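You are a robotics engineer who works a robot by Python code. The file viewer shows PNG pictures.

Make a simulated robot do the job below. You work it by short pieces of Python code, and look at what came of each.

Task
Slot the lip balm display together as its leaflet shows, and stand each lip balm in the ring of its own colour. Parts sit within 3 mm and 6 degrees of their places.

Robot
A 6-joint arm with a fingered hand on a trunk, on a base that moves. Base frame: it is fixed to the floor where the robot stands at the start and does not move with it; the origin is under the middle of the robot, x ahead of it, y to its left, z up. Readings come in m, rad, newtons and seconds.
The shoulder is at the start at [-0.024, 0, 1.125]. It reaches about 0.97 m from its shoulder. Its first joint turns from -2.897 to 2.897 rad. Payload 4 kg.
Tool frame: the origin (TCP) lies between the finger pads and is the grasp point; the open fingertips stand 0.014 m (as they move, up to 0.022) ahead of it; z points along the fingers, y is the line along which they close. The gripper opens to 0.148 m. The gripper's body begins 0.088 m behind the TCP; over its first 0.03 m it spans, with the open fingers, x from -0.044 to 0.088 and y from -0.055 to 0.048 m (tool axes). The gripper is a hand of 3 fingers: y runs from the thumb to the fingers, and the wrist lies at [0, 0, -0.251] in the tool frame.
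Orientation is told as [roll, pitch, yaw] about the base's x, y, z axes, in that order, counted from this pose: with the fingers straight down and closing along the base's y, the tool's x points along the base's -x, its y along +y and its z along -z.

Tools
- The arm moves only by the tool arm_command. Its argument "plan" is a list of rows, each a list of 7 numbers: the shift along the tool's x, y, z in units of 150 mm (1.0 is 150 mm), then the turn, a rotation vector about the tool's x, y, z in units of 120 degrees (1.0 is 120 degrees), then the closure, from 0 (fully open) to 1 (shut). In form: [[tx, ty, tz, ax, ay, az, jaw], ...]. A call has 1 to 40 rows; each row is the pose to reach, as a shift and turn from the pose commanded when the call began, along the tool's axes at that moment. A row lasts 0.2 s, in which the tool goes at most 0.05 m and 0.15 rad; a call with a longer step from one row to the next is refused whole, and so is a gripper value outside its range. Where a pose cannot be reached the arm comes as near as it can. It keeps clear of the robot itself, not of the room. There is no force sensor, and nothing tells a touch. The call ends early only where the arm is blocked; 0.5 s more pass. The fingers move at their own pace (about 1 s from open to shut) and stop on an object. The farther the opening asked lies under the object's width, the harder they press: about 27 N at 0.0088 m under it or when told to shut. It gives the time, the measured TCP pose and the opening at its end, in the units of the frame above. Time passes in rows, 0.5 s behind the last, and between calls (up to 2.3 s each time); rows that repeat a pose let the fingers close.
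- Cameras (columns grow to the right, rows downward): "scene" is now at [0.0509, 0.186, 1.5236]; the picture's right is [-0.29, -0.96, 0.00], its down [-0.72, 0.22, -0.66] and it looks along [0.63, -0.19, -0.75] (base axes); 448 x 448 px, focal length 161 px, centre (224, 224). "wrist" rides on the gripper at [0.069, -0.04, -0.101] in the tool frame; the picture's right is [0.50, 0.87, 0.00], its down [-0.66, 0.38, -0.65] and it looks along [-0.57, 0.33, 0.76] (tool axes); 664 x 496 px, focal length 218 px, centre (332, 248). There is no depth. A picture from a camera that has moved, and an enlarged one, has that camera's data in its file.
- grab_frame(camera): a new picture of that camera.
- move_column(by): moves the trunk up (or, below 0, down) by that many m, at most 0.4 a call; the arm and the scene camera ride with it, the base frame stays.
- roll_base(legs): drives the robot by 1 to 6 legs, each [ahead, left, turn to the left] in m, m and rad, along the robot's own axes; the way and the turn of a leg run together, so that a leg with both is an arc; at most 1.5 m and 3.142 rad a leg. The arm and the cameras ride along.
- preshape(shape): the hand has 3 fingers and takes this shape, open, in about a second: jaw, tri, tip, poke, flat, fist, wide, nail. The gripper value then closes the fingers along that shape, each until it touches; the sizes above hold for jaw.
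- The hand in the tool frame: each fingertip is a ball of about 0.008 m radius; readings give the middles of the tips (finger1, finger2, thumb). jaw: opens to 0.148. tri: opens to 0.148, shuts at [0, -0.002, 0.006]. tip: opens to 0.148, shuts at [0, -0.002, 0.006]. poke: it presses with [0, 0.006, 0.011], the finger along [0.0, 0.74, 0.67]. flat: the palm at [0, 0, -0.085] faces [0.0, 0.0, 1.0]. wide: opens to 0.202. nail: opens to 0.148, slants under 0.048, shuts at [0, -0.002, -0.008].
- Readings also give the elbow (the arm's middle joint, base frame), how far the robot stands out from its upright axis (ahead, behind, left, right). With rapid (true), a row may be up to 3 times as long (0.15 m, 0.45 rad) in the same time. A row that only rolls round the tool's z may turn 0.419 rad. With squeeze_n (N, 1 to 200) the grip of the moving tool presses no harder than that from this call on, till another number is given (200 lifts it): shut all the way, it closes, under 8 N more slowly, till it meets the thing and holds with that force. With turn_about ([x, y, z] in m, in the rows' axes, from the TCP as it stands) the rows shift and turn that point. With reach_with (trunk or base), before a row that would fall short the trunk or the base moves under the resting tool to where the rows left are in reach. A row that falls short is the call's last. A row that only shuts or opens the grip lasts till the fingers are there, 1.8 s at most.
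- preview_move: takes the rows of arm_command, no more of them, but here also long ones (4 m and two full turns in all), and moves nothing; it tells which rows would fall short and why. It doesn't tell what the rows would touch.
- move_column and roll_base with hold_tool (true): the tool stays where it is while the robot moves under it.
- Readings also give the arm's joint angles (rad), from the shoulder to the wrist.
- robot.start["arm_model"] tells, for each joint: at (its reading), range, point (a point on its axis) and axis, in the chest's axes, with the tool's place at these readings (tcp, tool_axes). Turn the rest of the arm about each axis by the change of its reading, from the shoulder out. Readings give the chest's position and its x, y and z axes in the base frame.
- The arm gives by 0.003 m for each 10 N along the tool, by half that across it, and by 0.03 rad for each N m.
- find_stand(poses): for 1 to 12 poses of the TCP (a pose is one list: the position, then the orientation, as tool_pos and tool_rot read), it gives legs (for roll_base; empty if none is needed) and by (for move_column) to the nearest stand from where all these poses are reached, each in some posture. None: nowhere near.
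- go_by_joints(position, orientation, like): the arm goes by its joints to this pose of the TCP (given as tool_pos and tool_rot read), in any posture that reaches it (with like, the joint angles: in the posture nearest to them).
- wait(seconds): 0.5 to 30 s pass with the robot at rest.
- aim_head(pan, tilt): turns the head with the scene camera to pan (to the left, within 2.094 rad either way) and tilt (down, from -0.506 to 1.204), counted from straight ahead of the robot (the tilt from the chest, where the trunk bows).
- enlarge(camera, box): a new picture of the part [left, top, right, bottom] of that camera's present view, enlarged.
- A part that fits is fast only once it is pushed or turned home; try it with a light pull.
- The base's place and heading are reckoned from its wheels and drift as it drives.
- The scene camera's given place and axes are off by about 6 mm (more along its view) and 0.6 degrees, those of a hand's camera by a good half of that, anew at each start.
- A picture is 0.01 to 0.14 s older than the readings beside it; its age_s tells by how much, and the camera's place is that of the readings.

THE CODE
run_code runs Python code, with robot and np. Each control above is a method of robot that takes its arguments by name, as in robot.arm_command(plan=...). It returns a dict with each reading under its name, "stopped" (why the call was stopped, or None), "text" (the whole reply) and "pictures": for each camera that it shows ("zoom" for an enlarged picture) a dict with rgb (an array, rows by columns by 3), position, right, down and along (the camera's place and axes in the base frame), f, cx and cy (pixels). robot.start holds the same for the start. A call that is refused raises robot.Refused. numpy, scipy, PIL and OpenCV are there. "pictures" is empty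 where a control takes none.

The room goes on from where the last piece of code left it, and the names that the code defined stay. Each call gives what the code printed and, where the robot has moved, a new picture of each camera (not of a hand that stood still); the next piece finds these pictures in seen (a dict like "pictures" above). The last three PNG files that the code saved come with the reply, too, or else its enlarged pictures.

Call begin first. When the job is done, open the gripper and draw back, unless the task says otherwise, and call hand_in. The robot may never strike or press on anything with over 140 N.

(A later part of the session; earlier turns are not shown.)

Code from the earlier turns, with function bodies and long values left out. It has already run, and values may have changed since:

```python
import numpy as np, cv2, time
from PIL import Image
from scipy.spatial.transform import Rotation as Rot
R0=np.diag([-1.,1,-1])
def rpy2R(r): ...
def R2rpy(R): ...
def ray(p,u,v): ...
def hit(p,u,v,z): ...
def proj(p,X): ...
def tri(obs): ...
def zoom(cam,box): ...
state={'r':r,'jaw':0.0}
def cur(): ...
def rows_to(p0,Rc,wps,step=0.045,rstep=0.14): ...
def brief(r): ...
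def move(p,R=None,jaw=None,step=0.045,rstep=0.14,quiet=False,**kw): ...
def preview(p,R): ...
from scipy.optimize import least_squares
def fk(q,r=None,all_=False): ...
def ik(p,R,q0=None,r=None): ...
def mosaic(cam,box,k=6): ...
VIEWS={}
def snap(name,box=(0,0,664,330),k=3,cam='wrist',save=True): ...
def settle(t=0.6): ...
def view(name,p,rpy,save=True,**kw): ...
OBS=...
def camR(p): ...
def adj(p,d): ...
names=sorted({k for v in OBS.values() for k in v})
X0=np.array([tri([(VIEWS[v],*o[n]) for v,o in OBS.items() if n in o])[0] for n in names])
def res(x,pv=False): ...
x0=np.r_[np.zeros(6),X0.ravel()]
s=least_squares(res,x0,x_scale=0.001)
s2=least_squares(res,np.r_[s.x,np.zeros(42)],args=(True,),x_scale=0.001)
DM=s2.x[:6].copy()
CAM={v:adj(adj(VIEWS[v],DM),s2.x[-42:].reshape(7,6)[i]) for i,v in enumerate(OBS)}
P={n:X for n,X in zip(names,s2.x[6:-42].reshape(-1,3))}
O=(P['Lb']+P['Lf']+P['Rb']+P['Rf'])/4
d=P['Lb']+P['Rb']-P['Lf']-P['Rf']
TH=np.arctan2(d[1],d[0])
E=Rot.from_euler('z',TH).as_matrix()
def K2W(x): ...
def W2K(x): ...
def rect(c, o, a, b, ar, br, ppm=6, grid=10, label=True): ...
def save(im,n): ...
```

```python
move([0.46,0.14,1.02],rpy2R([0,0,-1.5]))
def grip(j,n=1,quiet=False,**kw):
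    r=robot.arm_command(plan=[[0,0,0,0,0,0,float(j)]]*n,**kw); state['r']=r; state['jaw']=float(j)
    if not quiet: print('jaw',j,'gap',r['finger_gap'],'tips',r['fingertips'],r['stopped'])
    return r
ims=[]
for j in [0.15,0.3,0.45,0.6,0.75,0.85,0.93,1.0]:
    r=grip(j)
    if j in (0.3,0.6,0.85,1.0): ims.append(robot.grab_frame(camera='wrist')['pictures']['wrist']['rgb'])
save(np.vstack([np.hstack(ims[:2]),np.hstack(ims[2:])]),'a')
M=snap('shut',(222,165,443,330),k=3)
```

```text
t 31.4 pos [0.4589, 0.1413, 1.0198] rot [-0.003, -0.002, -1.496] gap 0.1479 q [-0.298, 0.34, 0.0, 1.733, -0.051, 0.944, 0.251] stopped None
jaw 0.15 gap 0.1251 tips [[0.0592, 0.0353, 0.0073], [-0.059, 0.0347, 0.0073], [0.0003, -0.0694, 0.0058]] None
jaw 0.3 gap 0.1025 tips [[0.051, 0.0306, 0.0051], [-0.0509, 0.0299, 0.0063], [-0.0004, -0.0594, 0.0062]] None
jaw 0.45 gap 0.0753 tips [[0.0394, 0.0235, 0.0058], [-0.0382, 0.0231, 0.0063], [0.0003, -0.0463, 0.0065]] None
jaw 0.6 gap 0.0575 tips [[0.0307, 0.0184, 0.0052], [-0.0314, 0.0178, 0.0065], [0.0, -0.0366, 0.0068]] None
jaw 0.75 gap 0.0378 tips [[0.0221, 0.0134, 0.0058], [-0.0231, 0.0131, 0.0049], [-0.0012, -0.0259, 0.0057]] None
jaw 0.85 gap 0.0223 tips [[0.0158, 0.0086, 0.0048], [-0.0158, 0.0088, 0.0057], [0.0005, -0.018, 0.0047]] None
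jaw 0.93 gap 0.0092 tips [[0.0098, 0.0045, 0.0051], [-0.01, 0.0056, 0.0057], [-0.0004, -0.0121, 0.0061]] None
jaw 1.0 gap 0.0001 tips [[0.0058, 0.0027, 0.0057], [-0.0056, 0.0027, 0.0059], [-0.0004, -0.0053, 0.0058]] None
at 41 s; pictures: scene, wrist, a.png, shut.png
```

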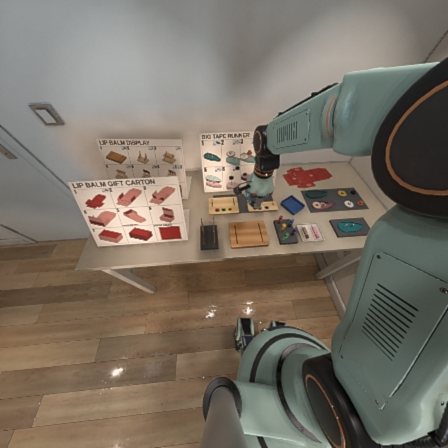

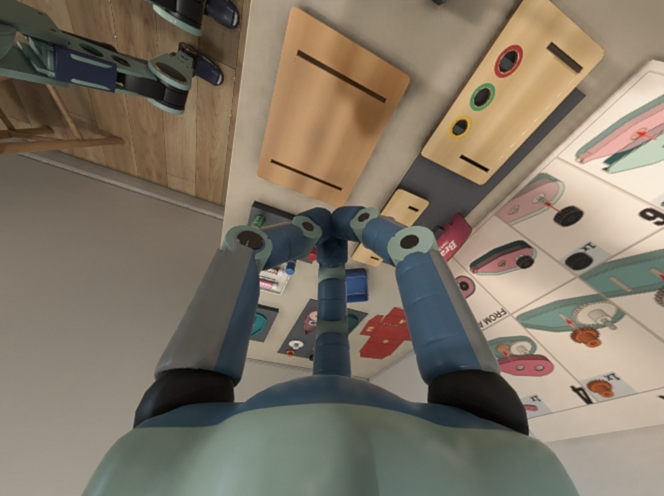

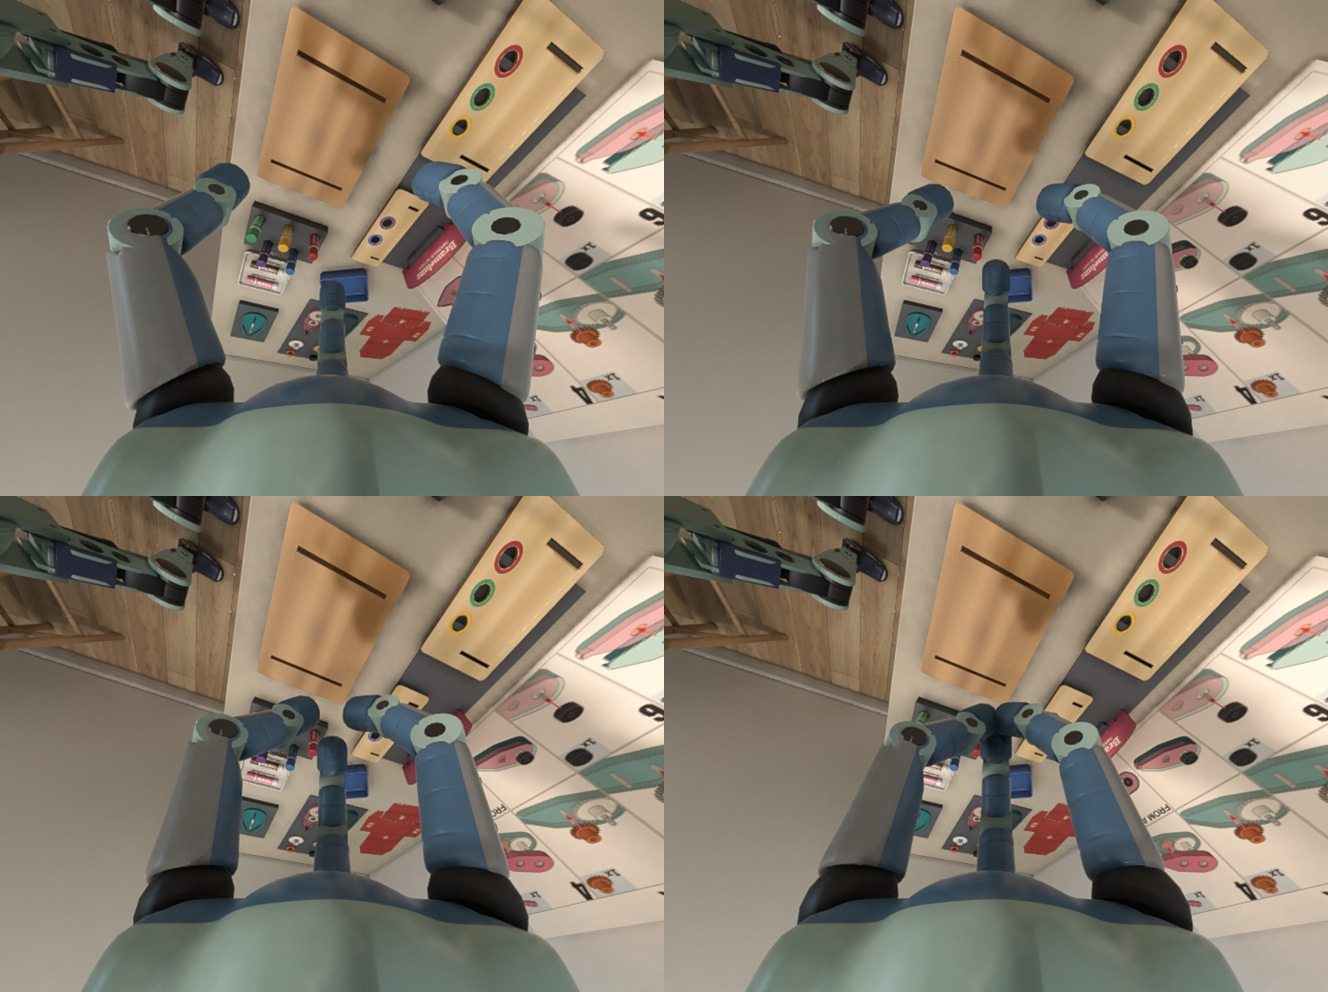

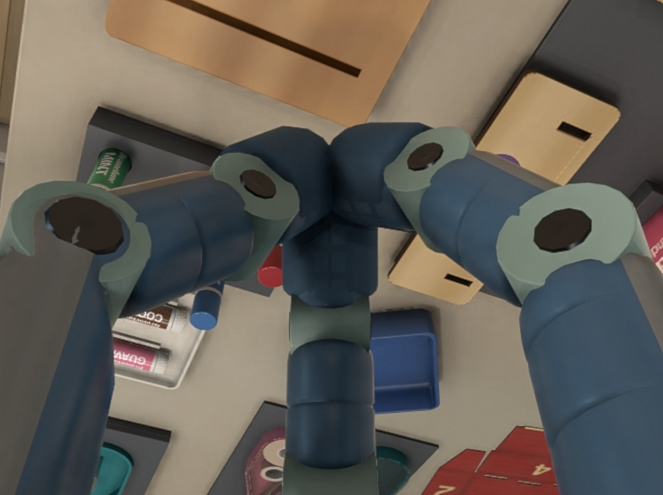

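```python
grip(0.0)
def kpose(yaw=0,rx=0,ry=0):
    # orientation in kit axes: rotate down-pose by yaw, then tilt about kit x, y
    return E@Rot.from_euler('y',ry).as_matrix()@Rot.from_euler('x',rx).as_matrix()@Rot.from_euler('z',yaw).as_matrix()@R0
def viewk(name,pk,R,box=(4,0,660,325),k=3,save=True):
    move(K2W(pk),R); settle()
    return snap(name,box,k,save=save)
viewk('v8',[0.0,0.10,0.16],kpose(1.05,rx=-0.35))
move(K2W([0.0,0.06,0.16]),kpose(1.05,rx=0.0))
viewk('v9',[0.0,0.05,0.11],kpose(1.05,rx=0.35))
move(K2W([0.0,0.05,0.17]),kpose(0.5,rx=0.0))
viewk('v10',[0.0,0.10,0.16],kpose(-0.3,ry=-0.35))
```

```text
jaw 0.0 gap 0.1471 tips [[0.0715, 0.0407, 0.0059], [-0.0706, 0.0411, 0.0061], [-0.0005, -0.0818, 0.0062]] None
t 46.7 pos [0.426, 0.2396, 0.979] rot [-0.177, 0.299, 1.216] gap 0.1473 q [-0.656, 0.524, 0.0, 1.632, -0.442, 1.087, -1.906] stopped None
t 48.3 pos [0.4364, 0.2017, 0.9771] rot [-0.007, 0.001, 1.242] gap 0.1473 q [-0.429, 0.396, 0.0, 1.787, -0.08, 0.833, -2.334] stopped None
t 49.3 pos [0.4357, 0.1895, 0.9252] rot [0.183, -0.301, 1.21] gap 0.1473 q [-0.22, 0.482, 0.0, 1.869, 0.503, 0.719, -2.981] stopped None
t 51.3 pos [0.4354, 0.1895, 0.9903] rot [-0.002, -0.001, 0.682] gap 0.1473 q [-0.41, 0.374, 0.0, 1.787, -0.072, 0.86, -1.801] stopped None
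t 53.2 pos [0.427, 0.2417, 0.9789] rot [0.106, -0.329, -0.131] gap 0.1473 q [-0.571, 0.291, 0.0, 2.042, -0.492, 0.417, -0.476] stopped None
at 54 s; pictures: scene, wrist, v8.png, v9.png, v10.png
```

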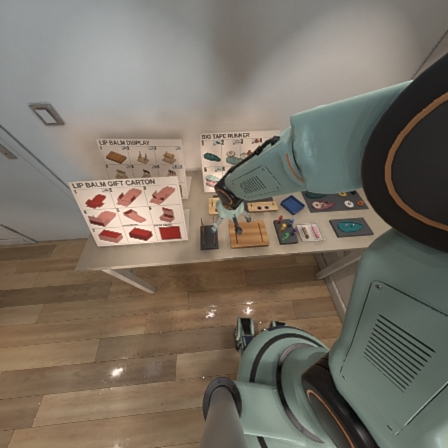

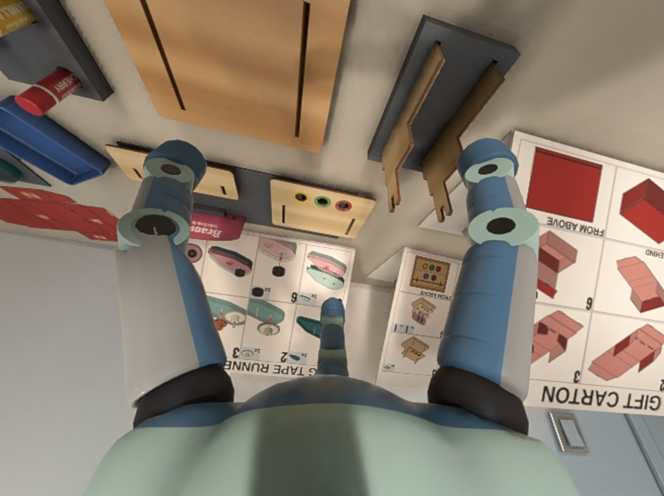

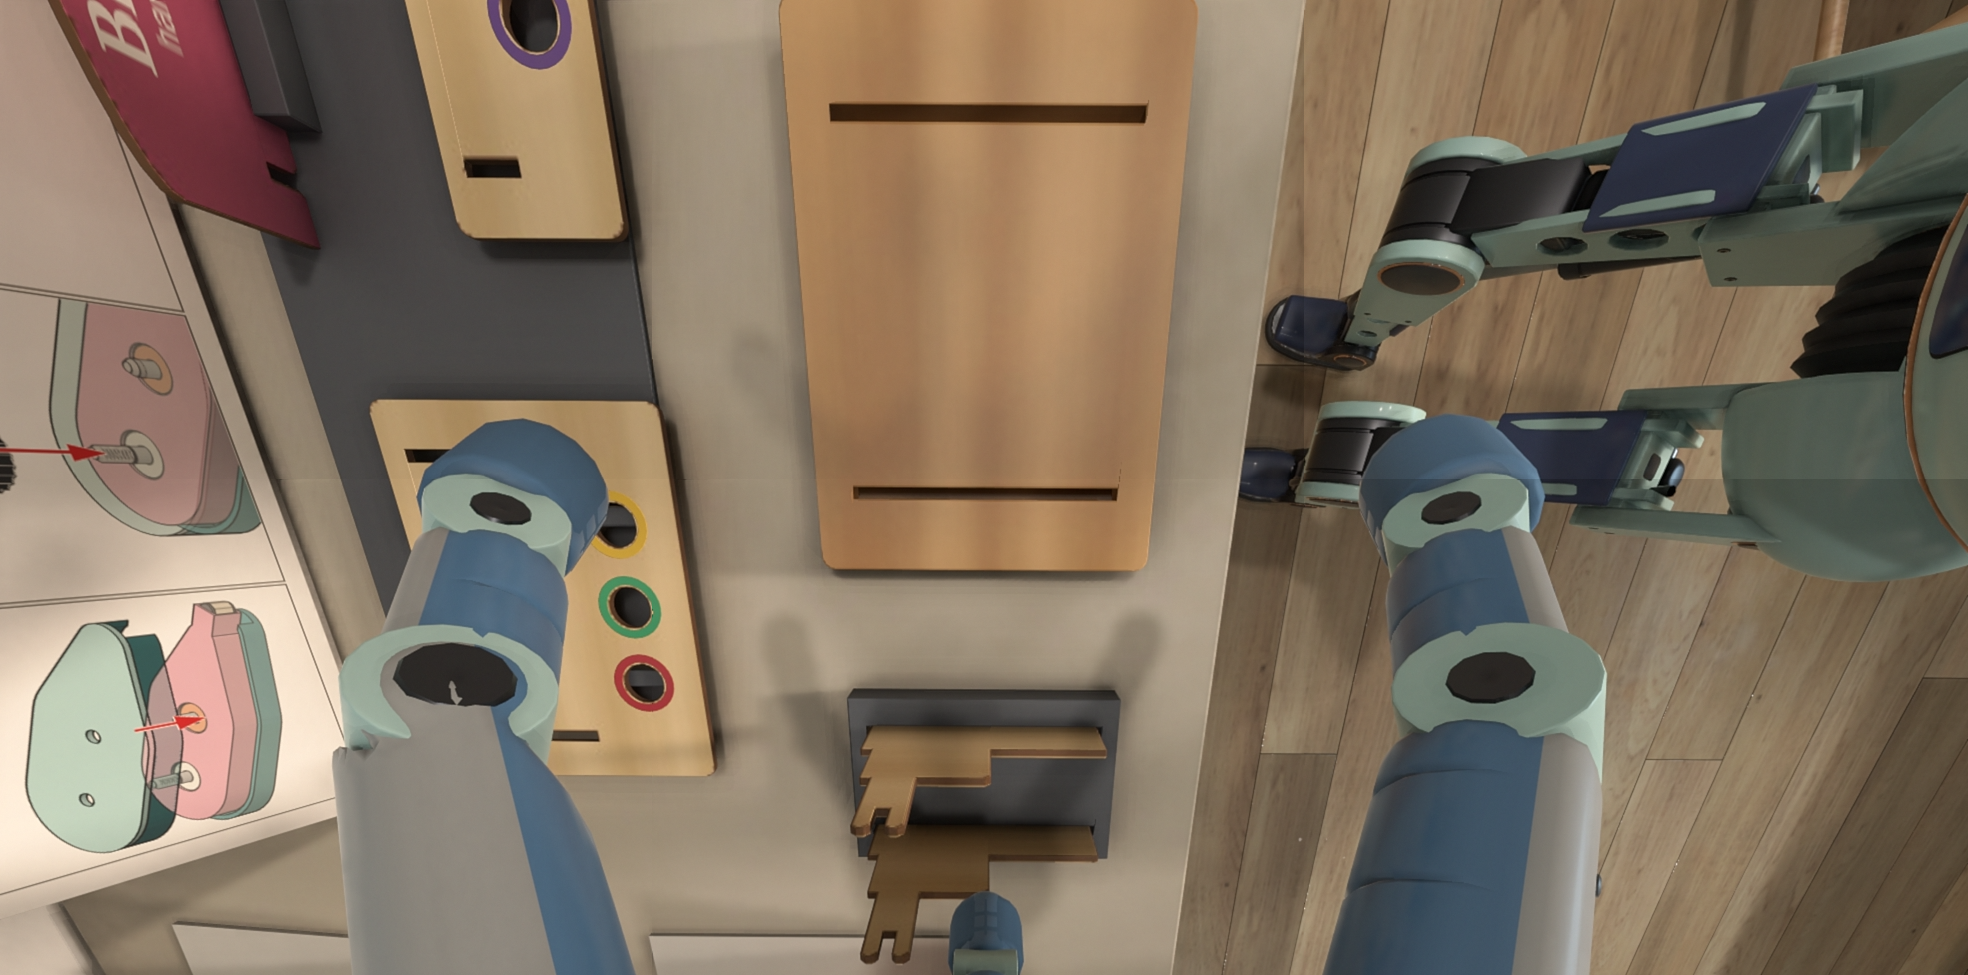

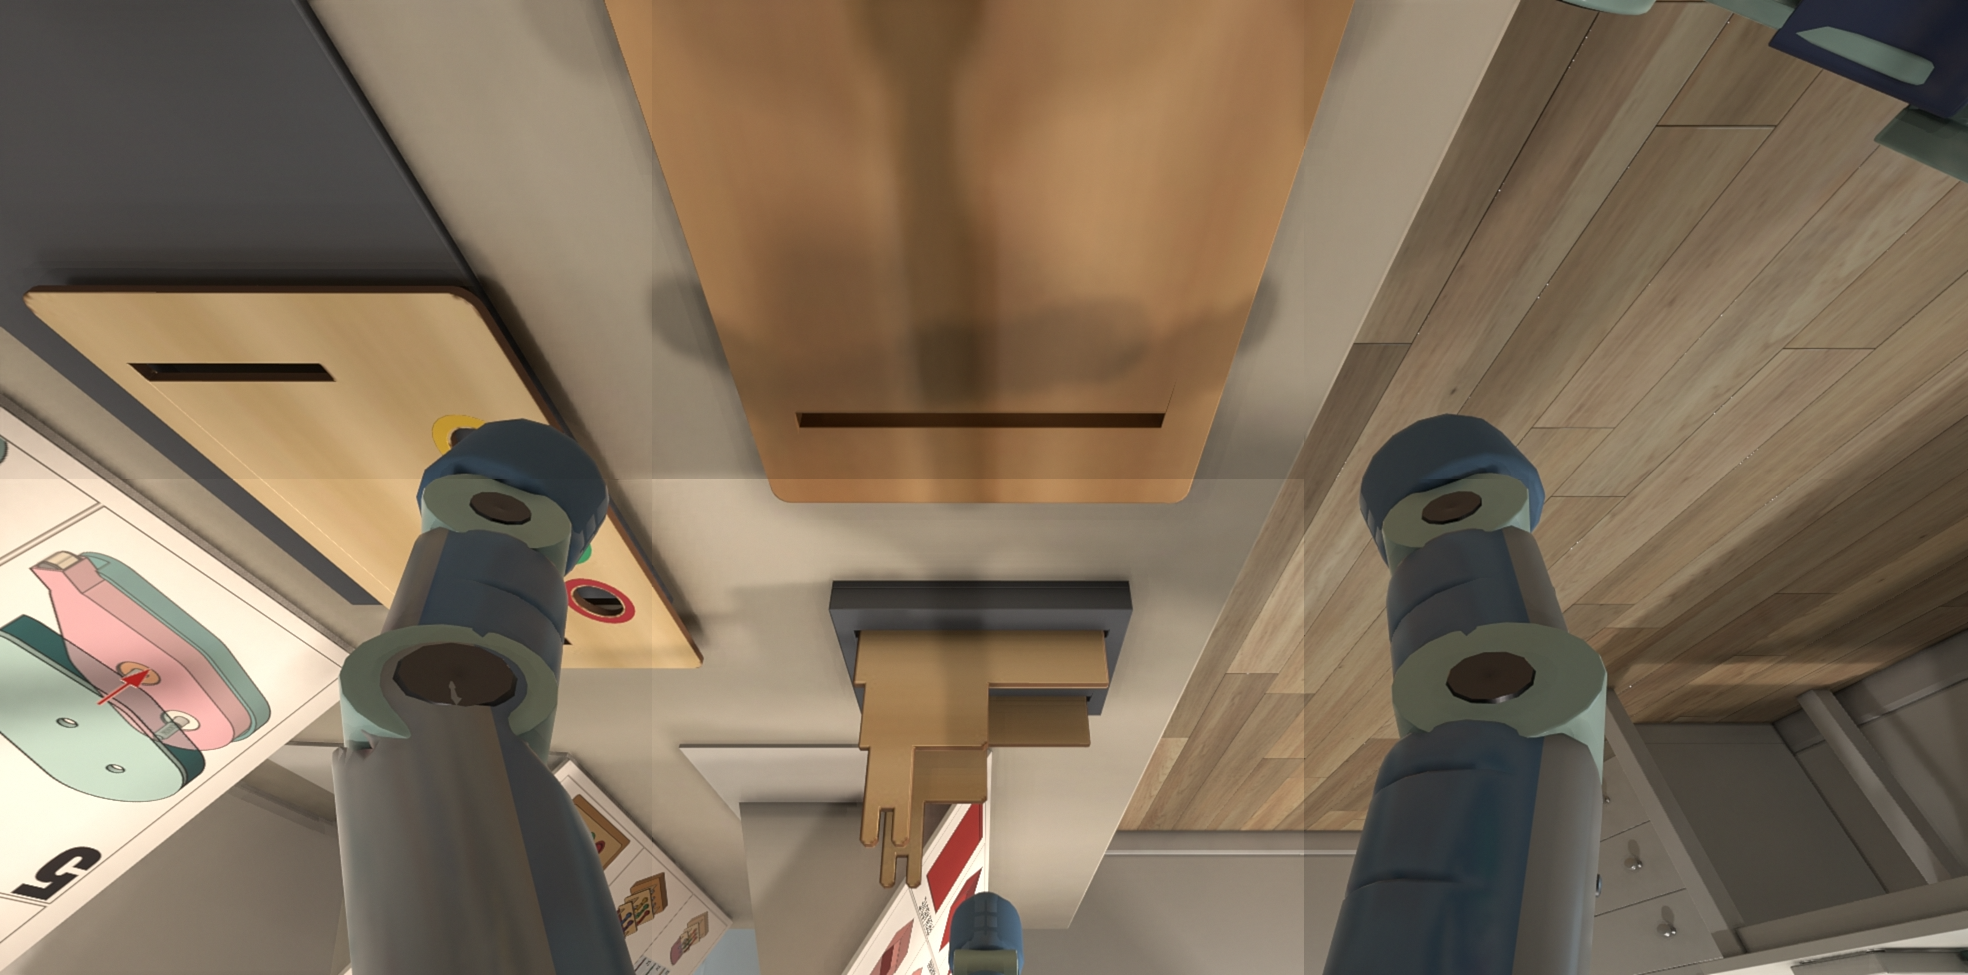

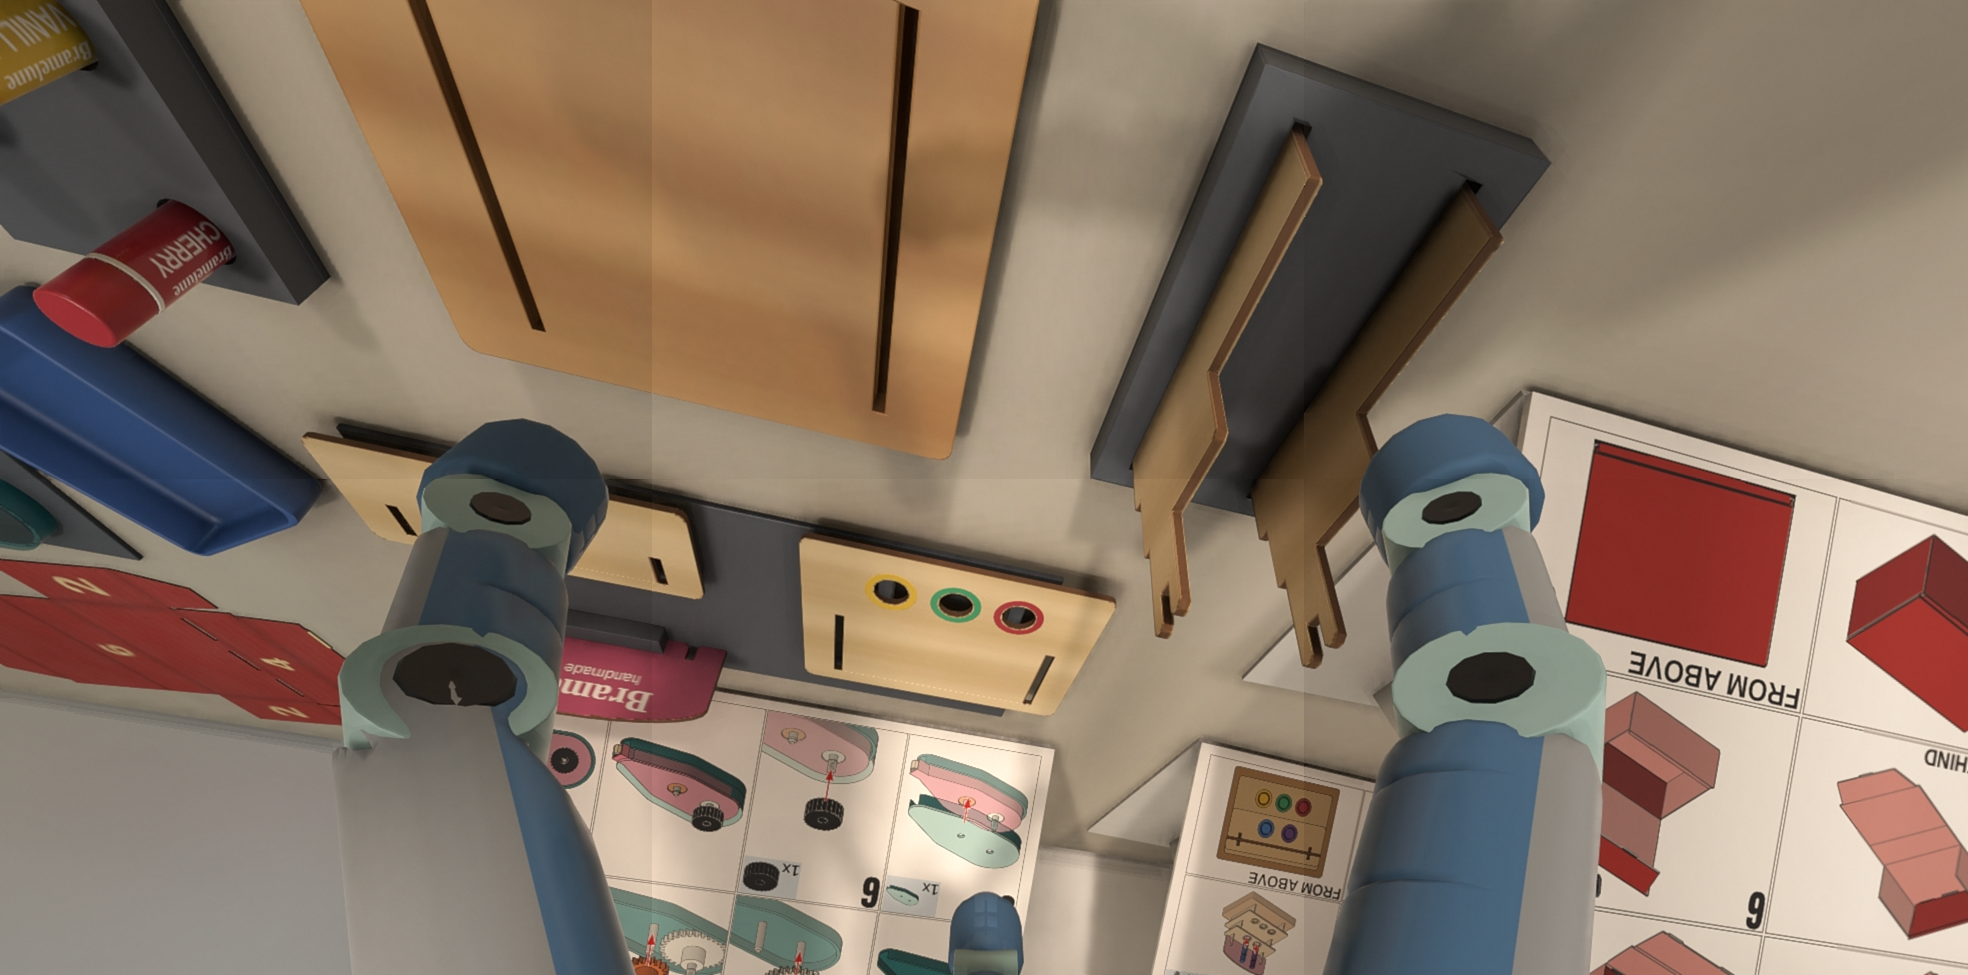

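```python
OBS['v8']={'Rb':(830,113),'Rf':(1146,113),'Lb':(854,493),'Lf':(1117,494),'gr':(630,607),'re':(644,683)}
OBS['v9']={'Lb':(797,420),'Lf':(1165,420),'re':(600,601)}
OBS['v10']={'Rb':(538,329),'Lb':(879,410),'ye':(891,591),'gr':(955,605),'re':(1018,618)}
NV=len(OBS)
s2=least_squares(res,np.r_[s.x,np.zeros(6*NV)],args=(True,),x_scale=0.001);print('after pv',np.sqrt(np.mean(s2.fun**2)),s2.x[:6])
PV=s2.x[-6*NV:].reshape(NV,6); print(PV*1000)
P={n:X for n,X in zip(names,s2.x[6:-6*NV].reshape(-1,3))}
for n in P: print(n,P[n],W2K(P[n])*1000)
DM=s2.x[:6].copy()
CAM={v:adj(adj(VIEWS[v],DM),PV[i]) for i,v in enumerate(OBS)}
from scipy.ndimage import map_coordinates, gaussian_filter1d
def seg(a,b,side,n=None,kind=0,trim=0.001):
    a=np.array(a,float);b=np.array(b,float);L=np.linalg.norm(b-a);T=(b-a)/L
    t=np.linspace(trim,L-trim,n) if n>1 else np.array([L/2])
    return np.c_[a+t[:,None]*T,np.tile(T,(n,1)),np.tile(side,(n,1)),np.full(n,kind)]
def circ(c,r,n=24,out=1,kind=1):
    a=np.arange(n)*2*np.pi/n; N=np.c_[np.cos(a),np.sin(a),0*a]
    return np.c_[np.array(c)+r*N,np.c_[-N[:,1],N[:,0],0*a],out*N,np.full(n,kind)]
def slotm(cx,cy,L,W,n=12,z=0):
    return np.vstack([seg([cx-L/2,cy+W/2,z],[cx+L/2,cy+W/2,z],[0,1,0],n),seg([cx-L/2,cy-W/2,z],[cx+L/2,cy-W/2,z],[0,-1,0],n),
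      seg([cx+L/2,cy-W/2,z],[cx+L/2,cy+W/2,z],[1,0,0],3,trim=0.0015),seg([cx-L/2,cy-W/2,z],[cx-L/2,cy+W/2,z],[-1,0,0],3,trim=0.0015)])
def outl(x0,x1,b,n=14,z=0,kind=2):
    return np.vstack([seg([x0,-b,z],[x0,b,z],[1,0,0],n,kind,0.008),seg([x1,-b,z],[x1,b,z],[-1,0,0],n,kind,0.008),seg([x0,b,z],[x1,b,z],[0,-1,0],n,kind,0.008),seg([x0,-b,z],[x1,-b,z],[0,1,0],n,kind,0.008)])
def xf(m,R,t):
    return np.c_[m[:,:3]@R.T+t,m[:,3:6]@R.T,m[:,6:9]@R.T,m[:,9]]
def samp(c,uv):
    if '_f' not in c: c['_f']=c['rgb'].astype(np.float32)
    sh=uv.shape[:-1]; m=(uv.reshape(sh[0],-1,2)-0.5).astype(np.float32)
    return cv2.remap(c['_f'],m[...,0],m[...,1],cv2.INTER_LINEAR).reshape(sh+(3,))
def woody(col): return (col[...,0]>col[...,1]*1.07)&(col[...,0]>col[...,2]*1.38)&(col[...,0]>35)&(col[...,1]>col[...,0]*0.5)
def edges(c,m,w=5,thr=4,wood=True):
    # kind 0: 'side' is brighter wood; 1: colour edge, wood on side; 2: wood on side, any polarity; 3: any edge
    X=m[:,:3]; uv=proj(c,X); t=proj(c,X+1e-4*m[:,3:6])-uv; t/=np.linalg.norm(t,axis=1)[:,None]
    n=np.c_[-t[:,1],t[:,0]]; sd=proj(c,X+1e-4*m[:,6:9])-uv; n*=np.where((n*sd).sum(1)<0,-1,1)[:,None]
    s=np.arange(-w-3,w+3.01,0.5); a=np.arange(-2,2.1,1.0)
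    pr=samp(c,uv[:,None,None,:]+s[None,:,None,None]*n[:,None,None,:]+a[None,None,:,None]*t[:,None,None,:]).mean(2)
    g=gaussian_filter1d(pr,1.5,axis=1,order=1)*2
    G=np.where((m[:,9]==0)[:,None],np.clip(g.mean(2),0,None),np.sqrt((g**2).mean(2)))
    Wt=G*np.exp(-0.5*(s/(w*0.9))**2); Wt[:,np.abs(s)>w]=0
    pk=np.zeros_like(G,bool); pk[:,1:-1]=(G[:,1:-1]>=G[:,:-2])&(G[:,1:-1]>=G[:,2:]); Wt*=pk
    i=np.clip(Wt.argmax(1),6,len(s)-7); k=np.arange(len(X))
    y0,y1,y2=G[k,i-1],G[k,i],G[k,i+1]; den=y0-2*y1+y2
    off=s[i]+0.5*np.clip(0.5*(y0-y2)/np.where(np.abs(den)<1e-6,-1e-6,den),-1,1)
    H,W_=c['rgb'].shape[:2]
    ok=(Wt[k,i]>0)&(y1>thr)&(uv[:,0]>w+4)&(uv[:,0]<W_-w-4)&(uv[:,1]>w+4)&(uv[:,1]<H-w-4)&((X-c['position'])@c['along']>0.02)
    if wood: ok&=woody(pr[k,i+6])|(m[:,9]==3)
    return uv+off[:,None]*n,n,ok
def Rz(a): return Rot.from_euler('z',a).as_matrix()
def m_base(S,L,W,a,b): return np.vstack([slotm(0,S/2,L,W,20),slotm(0,-S/2,L,W,20),outl(-a,a,b)])
def m_low(S,L,W,x0,x1,b,rx,ry,rr): return np.vstack([slotm(0,S/2,L,W,10),slotm(0,-S/2,L,W,10),outl(x0,x1,b)]+[circ([rx,k*ry,0],rr) for k in (-1,0,1)])
def m_up(S,L,W,x0,x1,b,rx,ry,rr): return np.vstack([slotm(0,S/2,L,W,5),slotm(0,-S/2,L,W,5),outl(x0,x1,b)]+[circ([rx,k*ry,0],rr) for k in (-1,1)])
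zb=W2K(P['Lb'])[2]; zs_=W2K(P['gr'])[2]
save(rect(CAM['v3'],K2W([0,0,zs_]),-E[:,1],E[:,0],(-200,-10),(120,250),ppm=6),'b')
```

```text
after pv 0.5503970001163928 [ 0.0003 -0.0003 -0.0009 -0.0047 -0.0027  0.0003]
[[-0.1728 -0.2099  0.1353  0.2935 -0.071  -0.0022]
 [ 0.1509  0.7354  0.1219 -0.404   0.3984 -0.1472]
 [ 0.4717  0.3525  0.0223 -0.3262  0.0568  0.5251]
 [-0.2167 -0.1185 -0.4221  0.0315 -0.0792 -0.0936]
 [ 1.1078 -0.0613  0.214  -0.0056  1.342  -0.2798]
 [ 0.0049  0.2889  0.3572 -0.4451 -0.2398  0.3524]
 [-0.5622  0.1415 -0.3854 -0.0695 -0.5204 -0.1791]
 [-0.4003 -0.3191 -0.1789  0.3412 -0.2478 -0.423 ]
 [-0.3453 -0.2641  0.1486  0.0101 -0.6614  0.0531]
 [-0.0305 -0.551  -0.0333  0.501  -0.0194  0.1986]]
Lb [0.4863 0.2105 0.8186] [52.9916 59.8029  0.8508]
Lf [0.3821 0.1907 0.8189] [-53.0063  59.8238   1.0813]
Rb [0.5082 0.0931 0.8185] [ 52.6132 -59.607    0.6591]
Rf [0.4039 0.0733 0.8184] [-53.5461 -59.5716   0.6201]
bl [0.6153 0.0468 0.8155] [ 149.1856 -125.1378   -2.2592]
gr [0.5757 0.2747 0.8171] [152.7884 106.1349  -0.7406]
pu [0.6076 0.0862 0.8159] [148.9578 -84.9941  -1.9002]
re [0.5694 0.308  0.8169] [152.8815 140.0285  -0.8947]
ye [0.5825 0.242  0.8158] [153.4091  72.7629  -2.044 ]
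at 54 s; pictures: b.png
```

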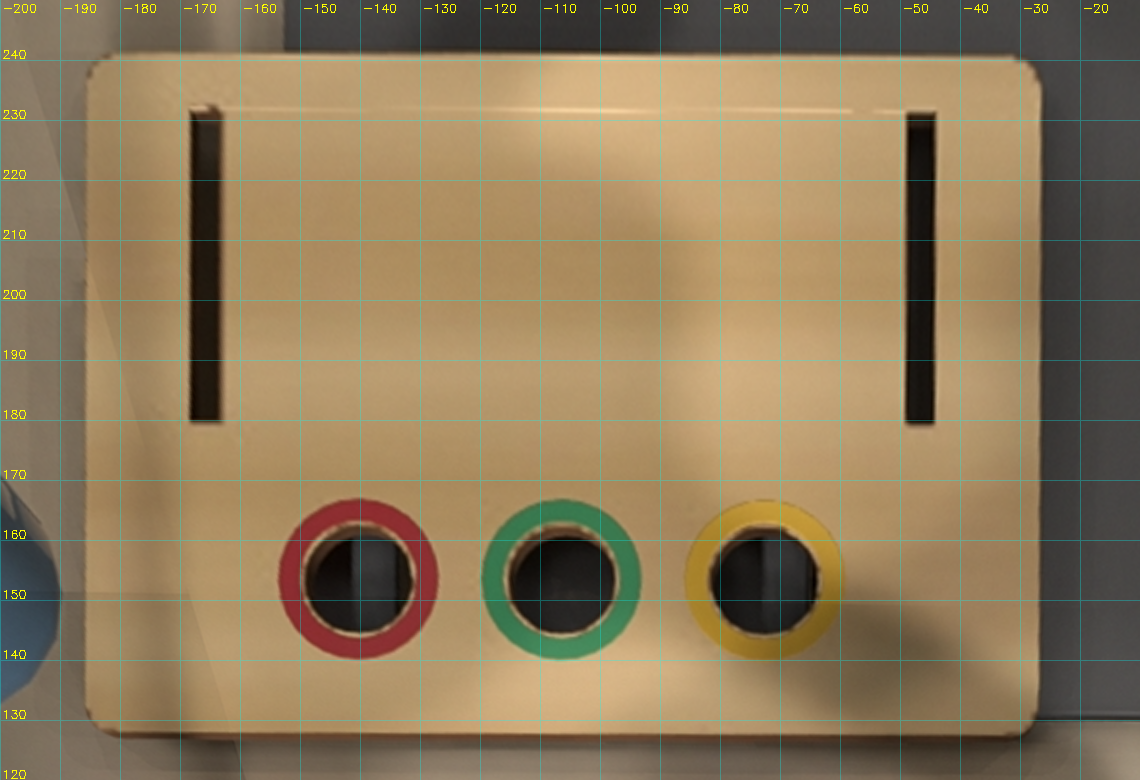

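```python
VN=list(OBS)
pb=K2W([-0.0002,0.0001,0.0008]); pl=K2W([0.2055,0.1063,-0.0015]); pu=K2W([0.172,-0.105,-0.002])
x=np.r_[DM, pb,TH, pl,TH, pu,TH, 0.1194,0.106,0.0048,0.0677,0.0895, 0.052,0.0052,-0.0777,0.0355,0.0795,-0.0523,0.0337,0.0133, 0.019,0.0052,-0.0425,0.017,-0.023,0.020, 1.0, PV.ravel()]
NG=len(x)-6*len(VN)
def models(x):
    S,L,W,a,b,L2,W2,x0,x1,b2,rx,ry,rr,L3,W3,x03,x13,rx3,ry3=x[18:37]
    return [xf(m_base(S,L,W,a,b),Rz(x[9]),x[6:9]),xf(m_low(S,L2,W2,x0,x1,b2,rx,ry,rr),Rz(x[13]),x[10:13]),xf(m_up(S,L3,W3,x03,x13,b2,rx3,ry3,rr),Rz(x[17]),x[14:17])]
def camx(x,i):
    c=adj(adj(VIEWS[VN[i]],x[:6]),x[NG+6*i:NG+6*i+6]); c['f']=c['f']*x[37]; return c
for v in VN: VIEWS[v]['_f']=VIEWS[v]['rgb'].astype(np.float32)
for w in (6,4,3):
    m=np.vstack(models(x)); D=[edges(camx(x,i),m,w) for i in range(len(VN))]
    wt=np.where(m[:,9]==2,0.4,1.0)*0.5
    def f(x):
        m=np.vstack(models(x)); out=[]
        for i,(pt,n,ok) in enumerate(D):
            r_=((proj(camx(x,i),m[ok,:3])-pt[ok])*n[ok]).sum(1)
            r_=np.sign(r_)*np.sqrt(0.25*np.log1p(r_**2/0.25))
            out.append(r_*wt[ok]*2)
        out.append((x[NG:].reshape(-1,6)/np.r_[[0.0005]*3,[0.001]*3]).ravel()); out.append(x[:6]/np.r_[[0.003]*3,[0.006]*3]); out.append([(x[37]-1)/0.002])
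        return np.concatenate(out)
    sol=least_squares(f,x,x_scale=0.001,max_nfev=25); x=sol.x
    print(w,[int(d[2].sum()) for d in D],np.sqrt(np.mean(sol.fun**2)))
print('mount',x[:6]*1000,'f',x[37]); print('base',x[6:10],'low',x[10:14],'up',x[14:18]); print(x[18:37]*1000); print(x[NG:].reshape(-1,6)*1000)
m=np.vstack(models(x))
for i,(pt,n,ok) in enumerate(D):
    r_=((proj(camx(x,i),m[ok,:3])-pt[ok])*n[ok]).sum(1); print(VN[i],np.median(np.abs(r_)).round(2),end='; ')
XBA=x.copy()
```

```text
6 [410, 463, 305, 324, 283, 373, 211, 313, 187, 369] 0.21626470837467987
4 [409, 464, 307, 324, 282, 373, 213, 313, 186, 372] 0.19553405856202294
3 [409, 464, 307, 324, 282, 373, 213, 313, 186, 372] 0.19397477399324609
mount [ 0.5579  0.2527 -1.0315 -3.2596 -4.8454  2.4408] f 0.9990329109087215
base [0.4451 0.1421 0.8188 0.1821] low [0.6278 0.2844 0.8166 0.182 ] up [0.6335 0.0704 0.8167 0.1814]
[119.5261 106.5897   4.7179  67.7638  89.6421  52.       5.0003 -77.6901
  35.5256  79.7037 -51.8927  33.95    13.3296  19.0076   5.1892 -42.4584
  16.8725 -22.7348  19.9235]
[[-0.0886 -0.3794  0.3696 -0.2346  0.1985 -0.0231]
 [ 0.3153  0.5931  0.1932 -0.6453  0.5453 -0.6508]
 [ 0.2161  0.4127  0.3811 -0.256   0.6222  0.1477]
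 [-0.2561 -0.6331 -0.22    0.2279 -0.2954  0.7119]
 [ 0.9162  0.1378  0.2382 -0.0174  0.9649  0.5131]
 [ 0.1317  0.5345  0.1929  0.1902 -0.394   0.2617]
 [-0.7338  0.255  -0.6392  0.4331  0.0098 -0.6534]
 [-0.2247 -0.3446 -0.3017 -0.1955 -0.7389 -1.1206]
 [-0.2464 -0.0691 -0.1363  0.1016 -0.9142  0.716 ]
 [-0.016  -0.5015 -0.1058  0.3063 -0.1322  0.1653]]
v1 0.15; v2 0.14; v3 0.16; v4 0.13; v5 0.18; v6 0.13; v7 0.19; v8 0.14; v9 0.15; v10 0.15;
at 54 s; pictures: none, as the robot has not moved
```

```python
def f2(x): return np.r_[f(x),(x[18]-0.120)/0.00002]
sol=least_squares(f2,XBA,x_scale=0.001,max_nfev=25); x=sol.x; XBA=x.copy()
print('mount',x[:6]*1000,'f',x[37]); print('base',x[6:10],'low',x[10:14],'up',x[14:18]); print(x[18:37]*1000); print(x[NG:].reshape(-1,6).std(0)*1000)
DM=x[:6].copy(); FS=x[37]; O=x[6:9].copy(); TH=x[9]; E=Rz(TH)
CAM={v:camx(x,i) for i,v in enumerate(VN)}
print('low',W2K(x[10:13])*1000,'up',W2K(x[14:17])*1000)
for n,ob in {'R front top':[('v9',1108,683),('v10',1310,180),('v8',1106,751),('v2',1490,294)],
 'R step inner':[('v9',989,683),('v10',1210,373),('v8',990,751)],
 'R prong back':[('v9',869,845),('v10',1163,635),('v8',860,833)],
 'L front top':[('v10',1495,237),('v8',1097,855),('v2',1663,290)],
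 'L prong back':[('v9',887,886),('v10',1312,665),('v8',869,961)],
 'holder FR top':[('v9',1132,608),('v10',1267,58),('v8',1120,698)],'holder FR bot':[('v9',1129,581),('v10',1259,43),('v8',1116,690)]}.items():
    X,e=tri([(CAM[v],u,w) for v,u,w in ob]); print(n,W2K(X)*1000,e)
save(rect(CAM['v9'],K2W([0,0.1615,0]),E[:,0],E[:,2],(-70,70),(-20,100),ppm=8),'a')
```

```text
mount [ 0.5708  0.6498 -1.7167 -3.2545 -4.7602  2.4044] f 0.9989245940833938
base [0.445  0.142  0.8186 0.1822] low [0.6284 0.2849 0.8164 0.1821] up [0.6342 0.07   0.8165 0.1815]
[119.9975 107.0011   4.7372  68.0242  89.9907  52.203    5.0214 -77.9952
  35.6637  80.0156 -52.0958  34.0821  13.3819  19.0826   5.2084 -42.6249
  16.94   -22.8232  20.0021]
[0.4782 0.4035 0.345  0.3106 0.573  0.5985]
low [206.249  107.3157  -2.1802] up [ 173.0323 -105.0392   -2.1   ]
R front top [-52.6955 162.5954  22.6061] [0.0002, 0.0005, 0.0002, 0.0009]
R step inner [ -2.9457 163.1041  22.658 ] [0.0004, 0.0002, 0.0002]
R prong back [ 40.6718 163.9003  92.9097] [0.0001, 0.0004, 0.0005]
L front top [-52.8072 215.859   20.3816] [0.0009, 0.0004, 0.0007]
L prong back [ 40.8153 216.2305  92.5718] [0.0001, 0.0004, 0.0005]
holder FR top [-63.0999 148.123   -5.3872] [0.0005, 0.0006, 0.0006]
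holder FR bot [-63.2591 148.2184 -19.6033] [0.0002, 0.0003, 0.0004]
at 54 s; pictures: a.png
```

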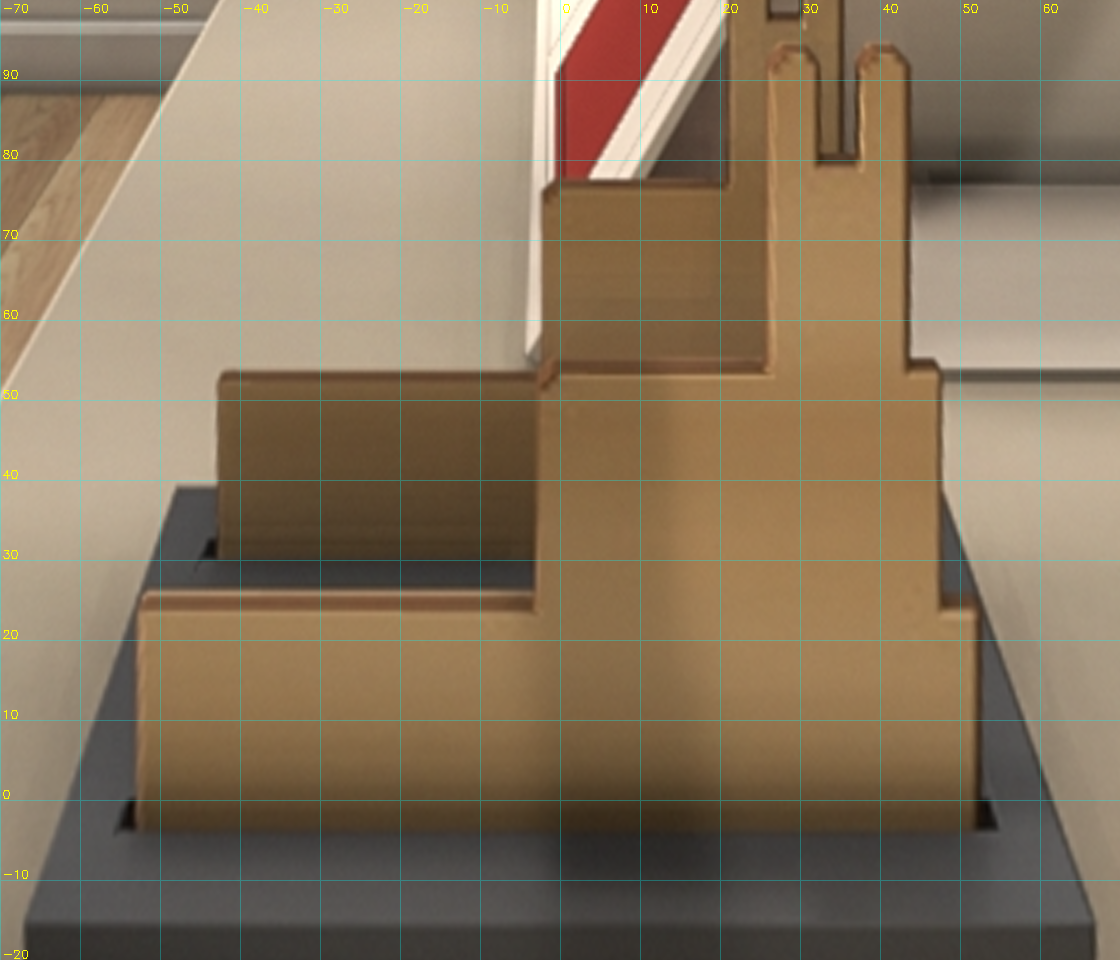

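```python
PD=dict(h=0.0525,x2a=-0.0025,x2b=0.0475,x3a=0.026,x3b=0.0435,z2=0.030,z3=0.070,zb=-0.040,t=0.004)
def panel_edges(d,zlow=None,bottom=False):
    h=d['h']; zl=d['zb']+0.003 if zlow is None else zlow
    L=[((-h,zl),(-h,0),(-1,0),8),((-h,0),(d['x2a'],0),(0,1),12),((d['x2a'],0),(d['x2a'],d['z2']-0.002),(-1,0),7),((d['x2a']+0.002,d['z2']),(d['x3a'],d['z2']),(0,1),7),
       ((d['x3a'],d['z2']),(d['x3a'],d['z3']-0.003),(-1,0),8),((d['x3b'],d['z2']),(d['x3b'],d['z3']-0.003),(1,0),8),((d['x2b'],0),(d['x2b'],d['z2']-0.002),(1,0),7),((h,zl),(h,0),(1,0),7)]
    if bottom: L.append(((-h+0.003,d['zb']),(h-0.003,d['zb']),(0,-1),24))
    return L
def m_prism(L,t,campos,crease=True):
    # campos in the part frame; profile in x-z, thickness along y
    sn=1.0 if campos[1]>0 else -1.0; out=[]
    for a,b,n,k in L:
        a3=np.array([a[0],0,a[1]]);b3=np.array([b[0],0,b[1]]);n3=np.array([n[0],0,n[1]],float); y=np.array([0,sn*t/2,0])
        vis=n3@(campos-a3)>0
        if vis:
            out.append(seg(a3-y,b3-y,-y/np.linalg.norm(y)*-1,k,3,0.002))
            if crease: out.append(seg(a3+y,b3+y,-n3,k,4,0.002))
        else: out.append(seg(a3+y,b3+y,-n3,k,2,0.002))
    return np.vstack(out)
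def overlay(c,ms,box=None,sc=1.0,D=None):
    im=c['rgb']; 
    if box is None: box=(0,0,im.shape[1],im.shape[0])
    box=[int(max(0,b)) for b in box]
    im=cv2.resize(im[box[1]:box[3],box[0]:box[2]],None,fx=sc,fy=sc,interpolation=cv2.INTER_CUBIC).copy()
    cols=[(0,255,0),(0,255,255),(255,0,255),(255,255,0)]
    for j,m in enumerate(ms):
        uv=(proj(c,m[:,:3])-box[:2])*sc-0.5
        for p in uv:
            if np.all(np.abs(p)<1e4): cv2.circle(im,(int(p[0]*16),int(p[1]*16)),20,cols[j%4],-1,cv2.LINE_AA,4)
    return im
def rob(r_,s=0.5): return np.sign(r_)*np.sqrt(s*s*np.log1p(r_**2/(s*s)))
def pose(x6,R): return Rot.from_rotvec(x6[3:6]).as_matrix()@R, x6[:3]
keys=['h','x2a','x2b','x3a','x3b','z2','t']
y=np.r_[K2W([-0.0003,0.1635,0.0228]),0,0,0,K2W([-0.0003,0.2163,0.0225]),0,0,0,[PD[k] for k in keys]]
PVW=['v1','v2','v3','v5','v7','v8','v9','v10']
def pm(y,c,y0):
    d=dict(PD); d.update(zip(keys,y[12:])); out=[]
    for j in (0,6):
        R,t=pose(y[j:j+6],E); R_,t_=pose(y0[j:j+6],E); d0=dict(PD); 
        out.append(xf(m_prism(panel_edges(d,-0.026),d['t'],R_.T@(c['position']-t_),crease=False),R,t))
    return out
for w in (5,3,2.5):
    y0=y.copy(); D=[]; N=[]
    for v in PVW:
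        m=np.vstack(pm(y,CAM[v],y0)); D.append(edges(CAM[v],m,w,thr=3)); N.append(len(m))
    def g(y):
        out=[]
        for v,(pt,n,ok),k in zip(PVW,D,N):
            m=np.vstack(pm(y,CAM[v],y0)); assert len(m)==k
            out.append(rob(((proj(CAM[v],m[ok,:3])-pt[ok])*n[ok]).sum(1)))
        return np.concatenate(out)
    sol=least_squares(g,y,x_scale=0.001,max_nfev=20); y=sol.x
    print(np.median(np.abs(sol.fun)),W2K(y[:3])*1000,y[3:6]@E,W2K(y[6:9])*1000,y[9:12]@E,dict(zip(keys,(y[12:]*1000).round(2))))
YP=y.copy()
save(np.hstack([overlay(CAM['v10'],pm(y,CAM['v10'],y),(1080,100,1530,690),2),overlay(CAM['v7'],pm(y,CAM['v7'],y),(160,100,660,690),2)]),'a')
```

```text
0.27341655174752844 [ -0.4911 164.0796  23.687 ] [-0.0019  0.0008 -0.0036] [ -0.3821 216.2506  22.7034] [0.0017 0.0006 0.0011] {'h': np.float64(52.54), 'x2a': np.float64(-2.44), 'x2b': np.float64(48.32), 'x3a': np.float64(26.58), 'x3b': np.float64(44.4), 'z2': np.float64(30.11), 't': np.float64(3.17)}
0.2554470685807473 [ -0.4333 164.1818  23.5616] [ 0.0007  0.0002 -0.0013] [ -0.395  216.2085  22.7406] [0.002  0.0007 0.0028] {'h': np.float64(52.54), 'x2a': np.float64(-2.44), 'x2b': np.float64(48.37), 'x3a': np.float64(26.61), 'x3b': np.float64(44.4), 'z2': np.float64(30.04), 't': np.float64(3.28)}
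0.2545992870325883 [ -0.4322 164.1873  23.5548] [ 0.0008  0.0002 -0.0012] [ -0.3973 216.208   22.7439] [0.002  0.0006 0.0028] {'h': np.float64(52.54), 'x2a': np.float64(-2.44), 'x2b': np.float64(48.37), 'x3a': np.float64(26.61), 'x3b': np.float64(44.41), 'z2': np.float64(30.04), 't': np.float64(3.28)}
at 54 s; pictures: a.png
```

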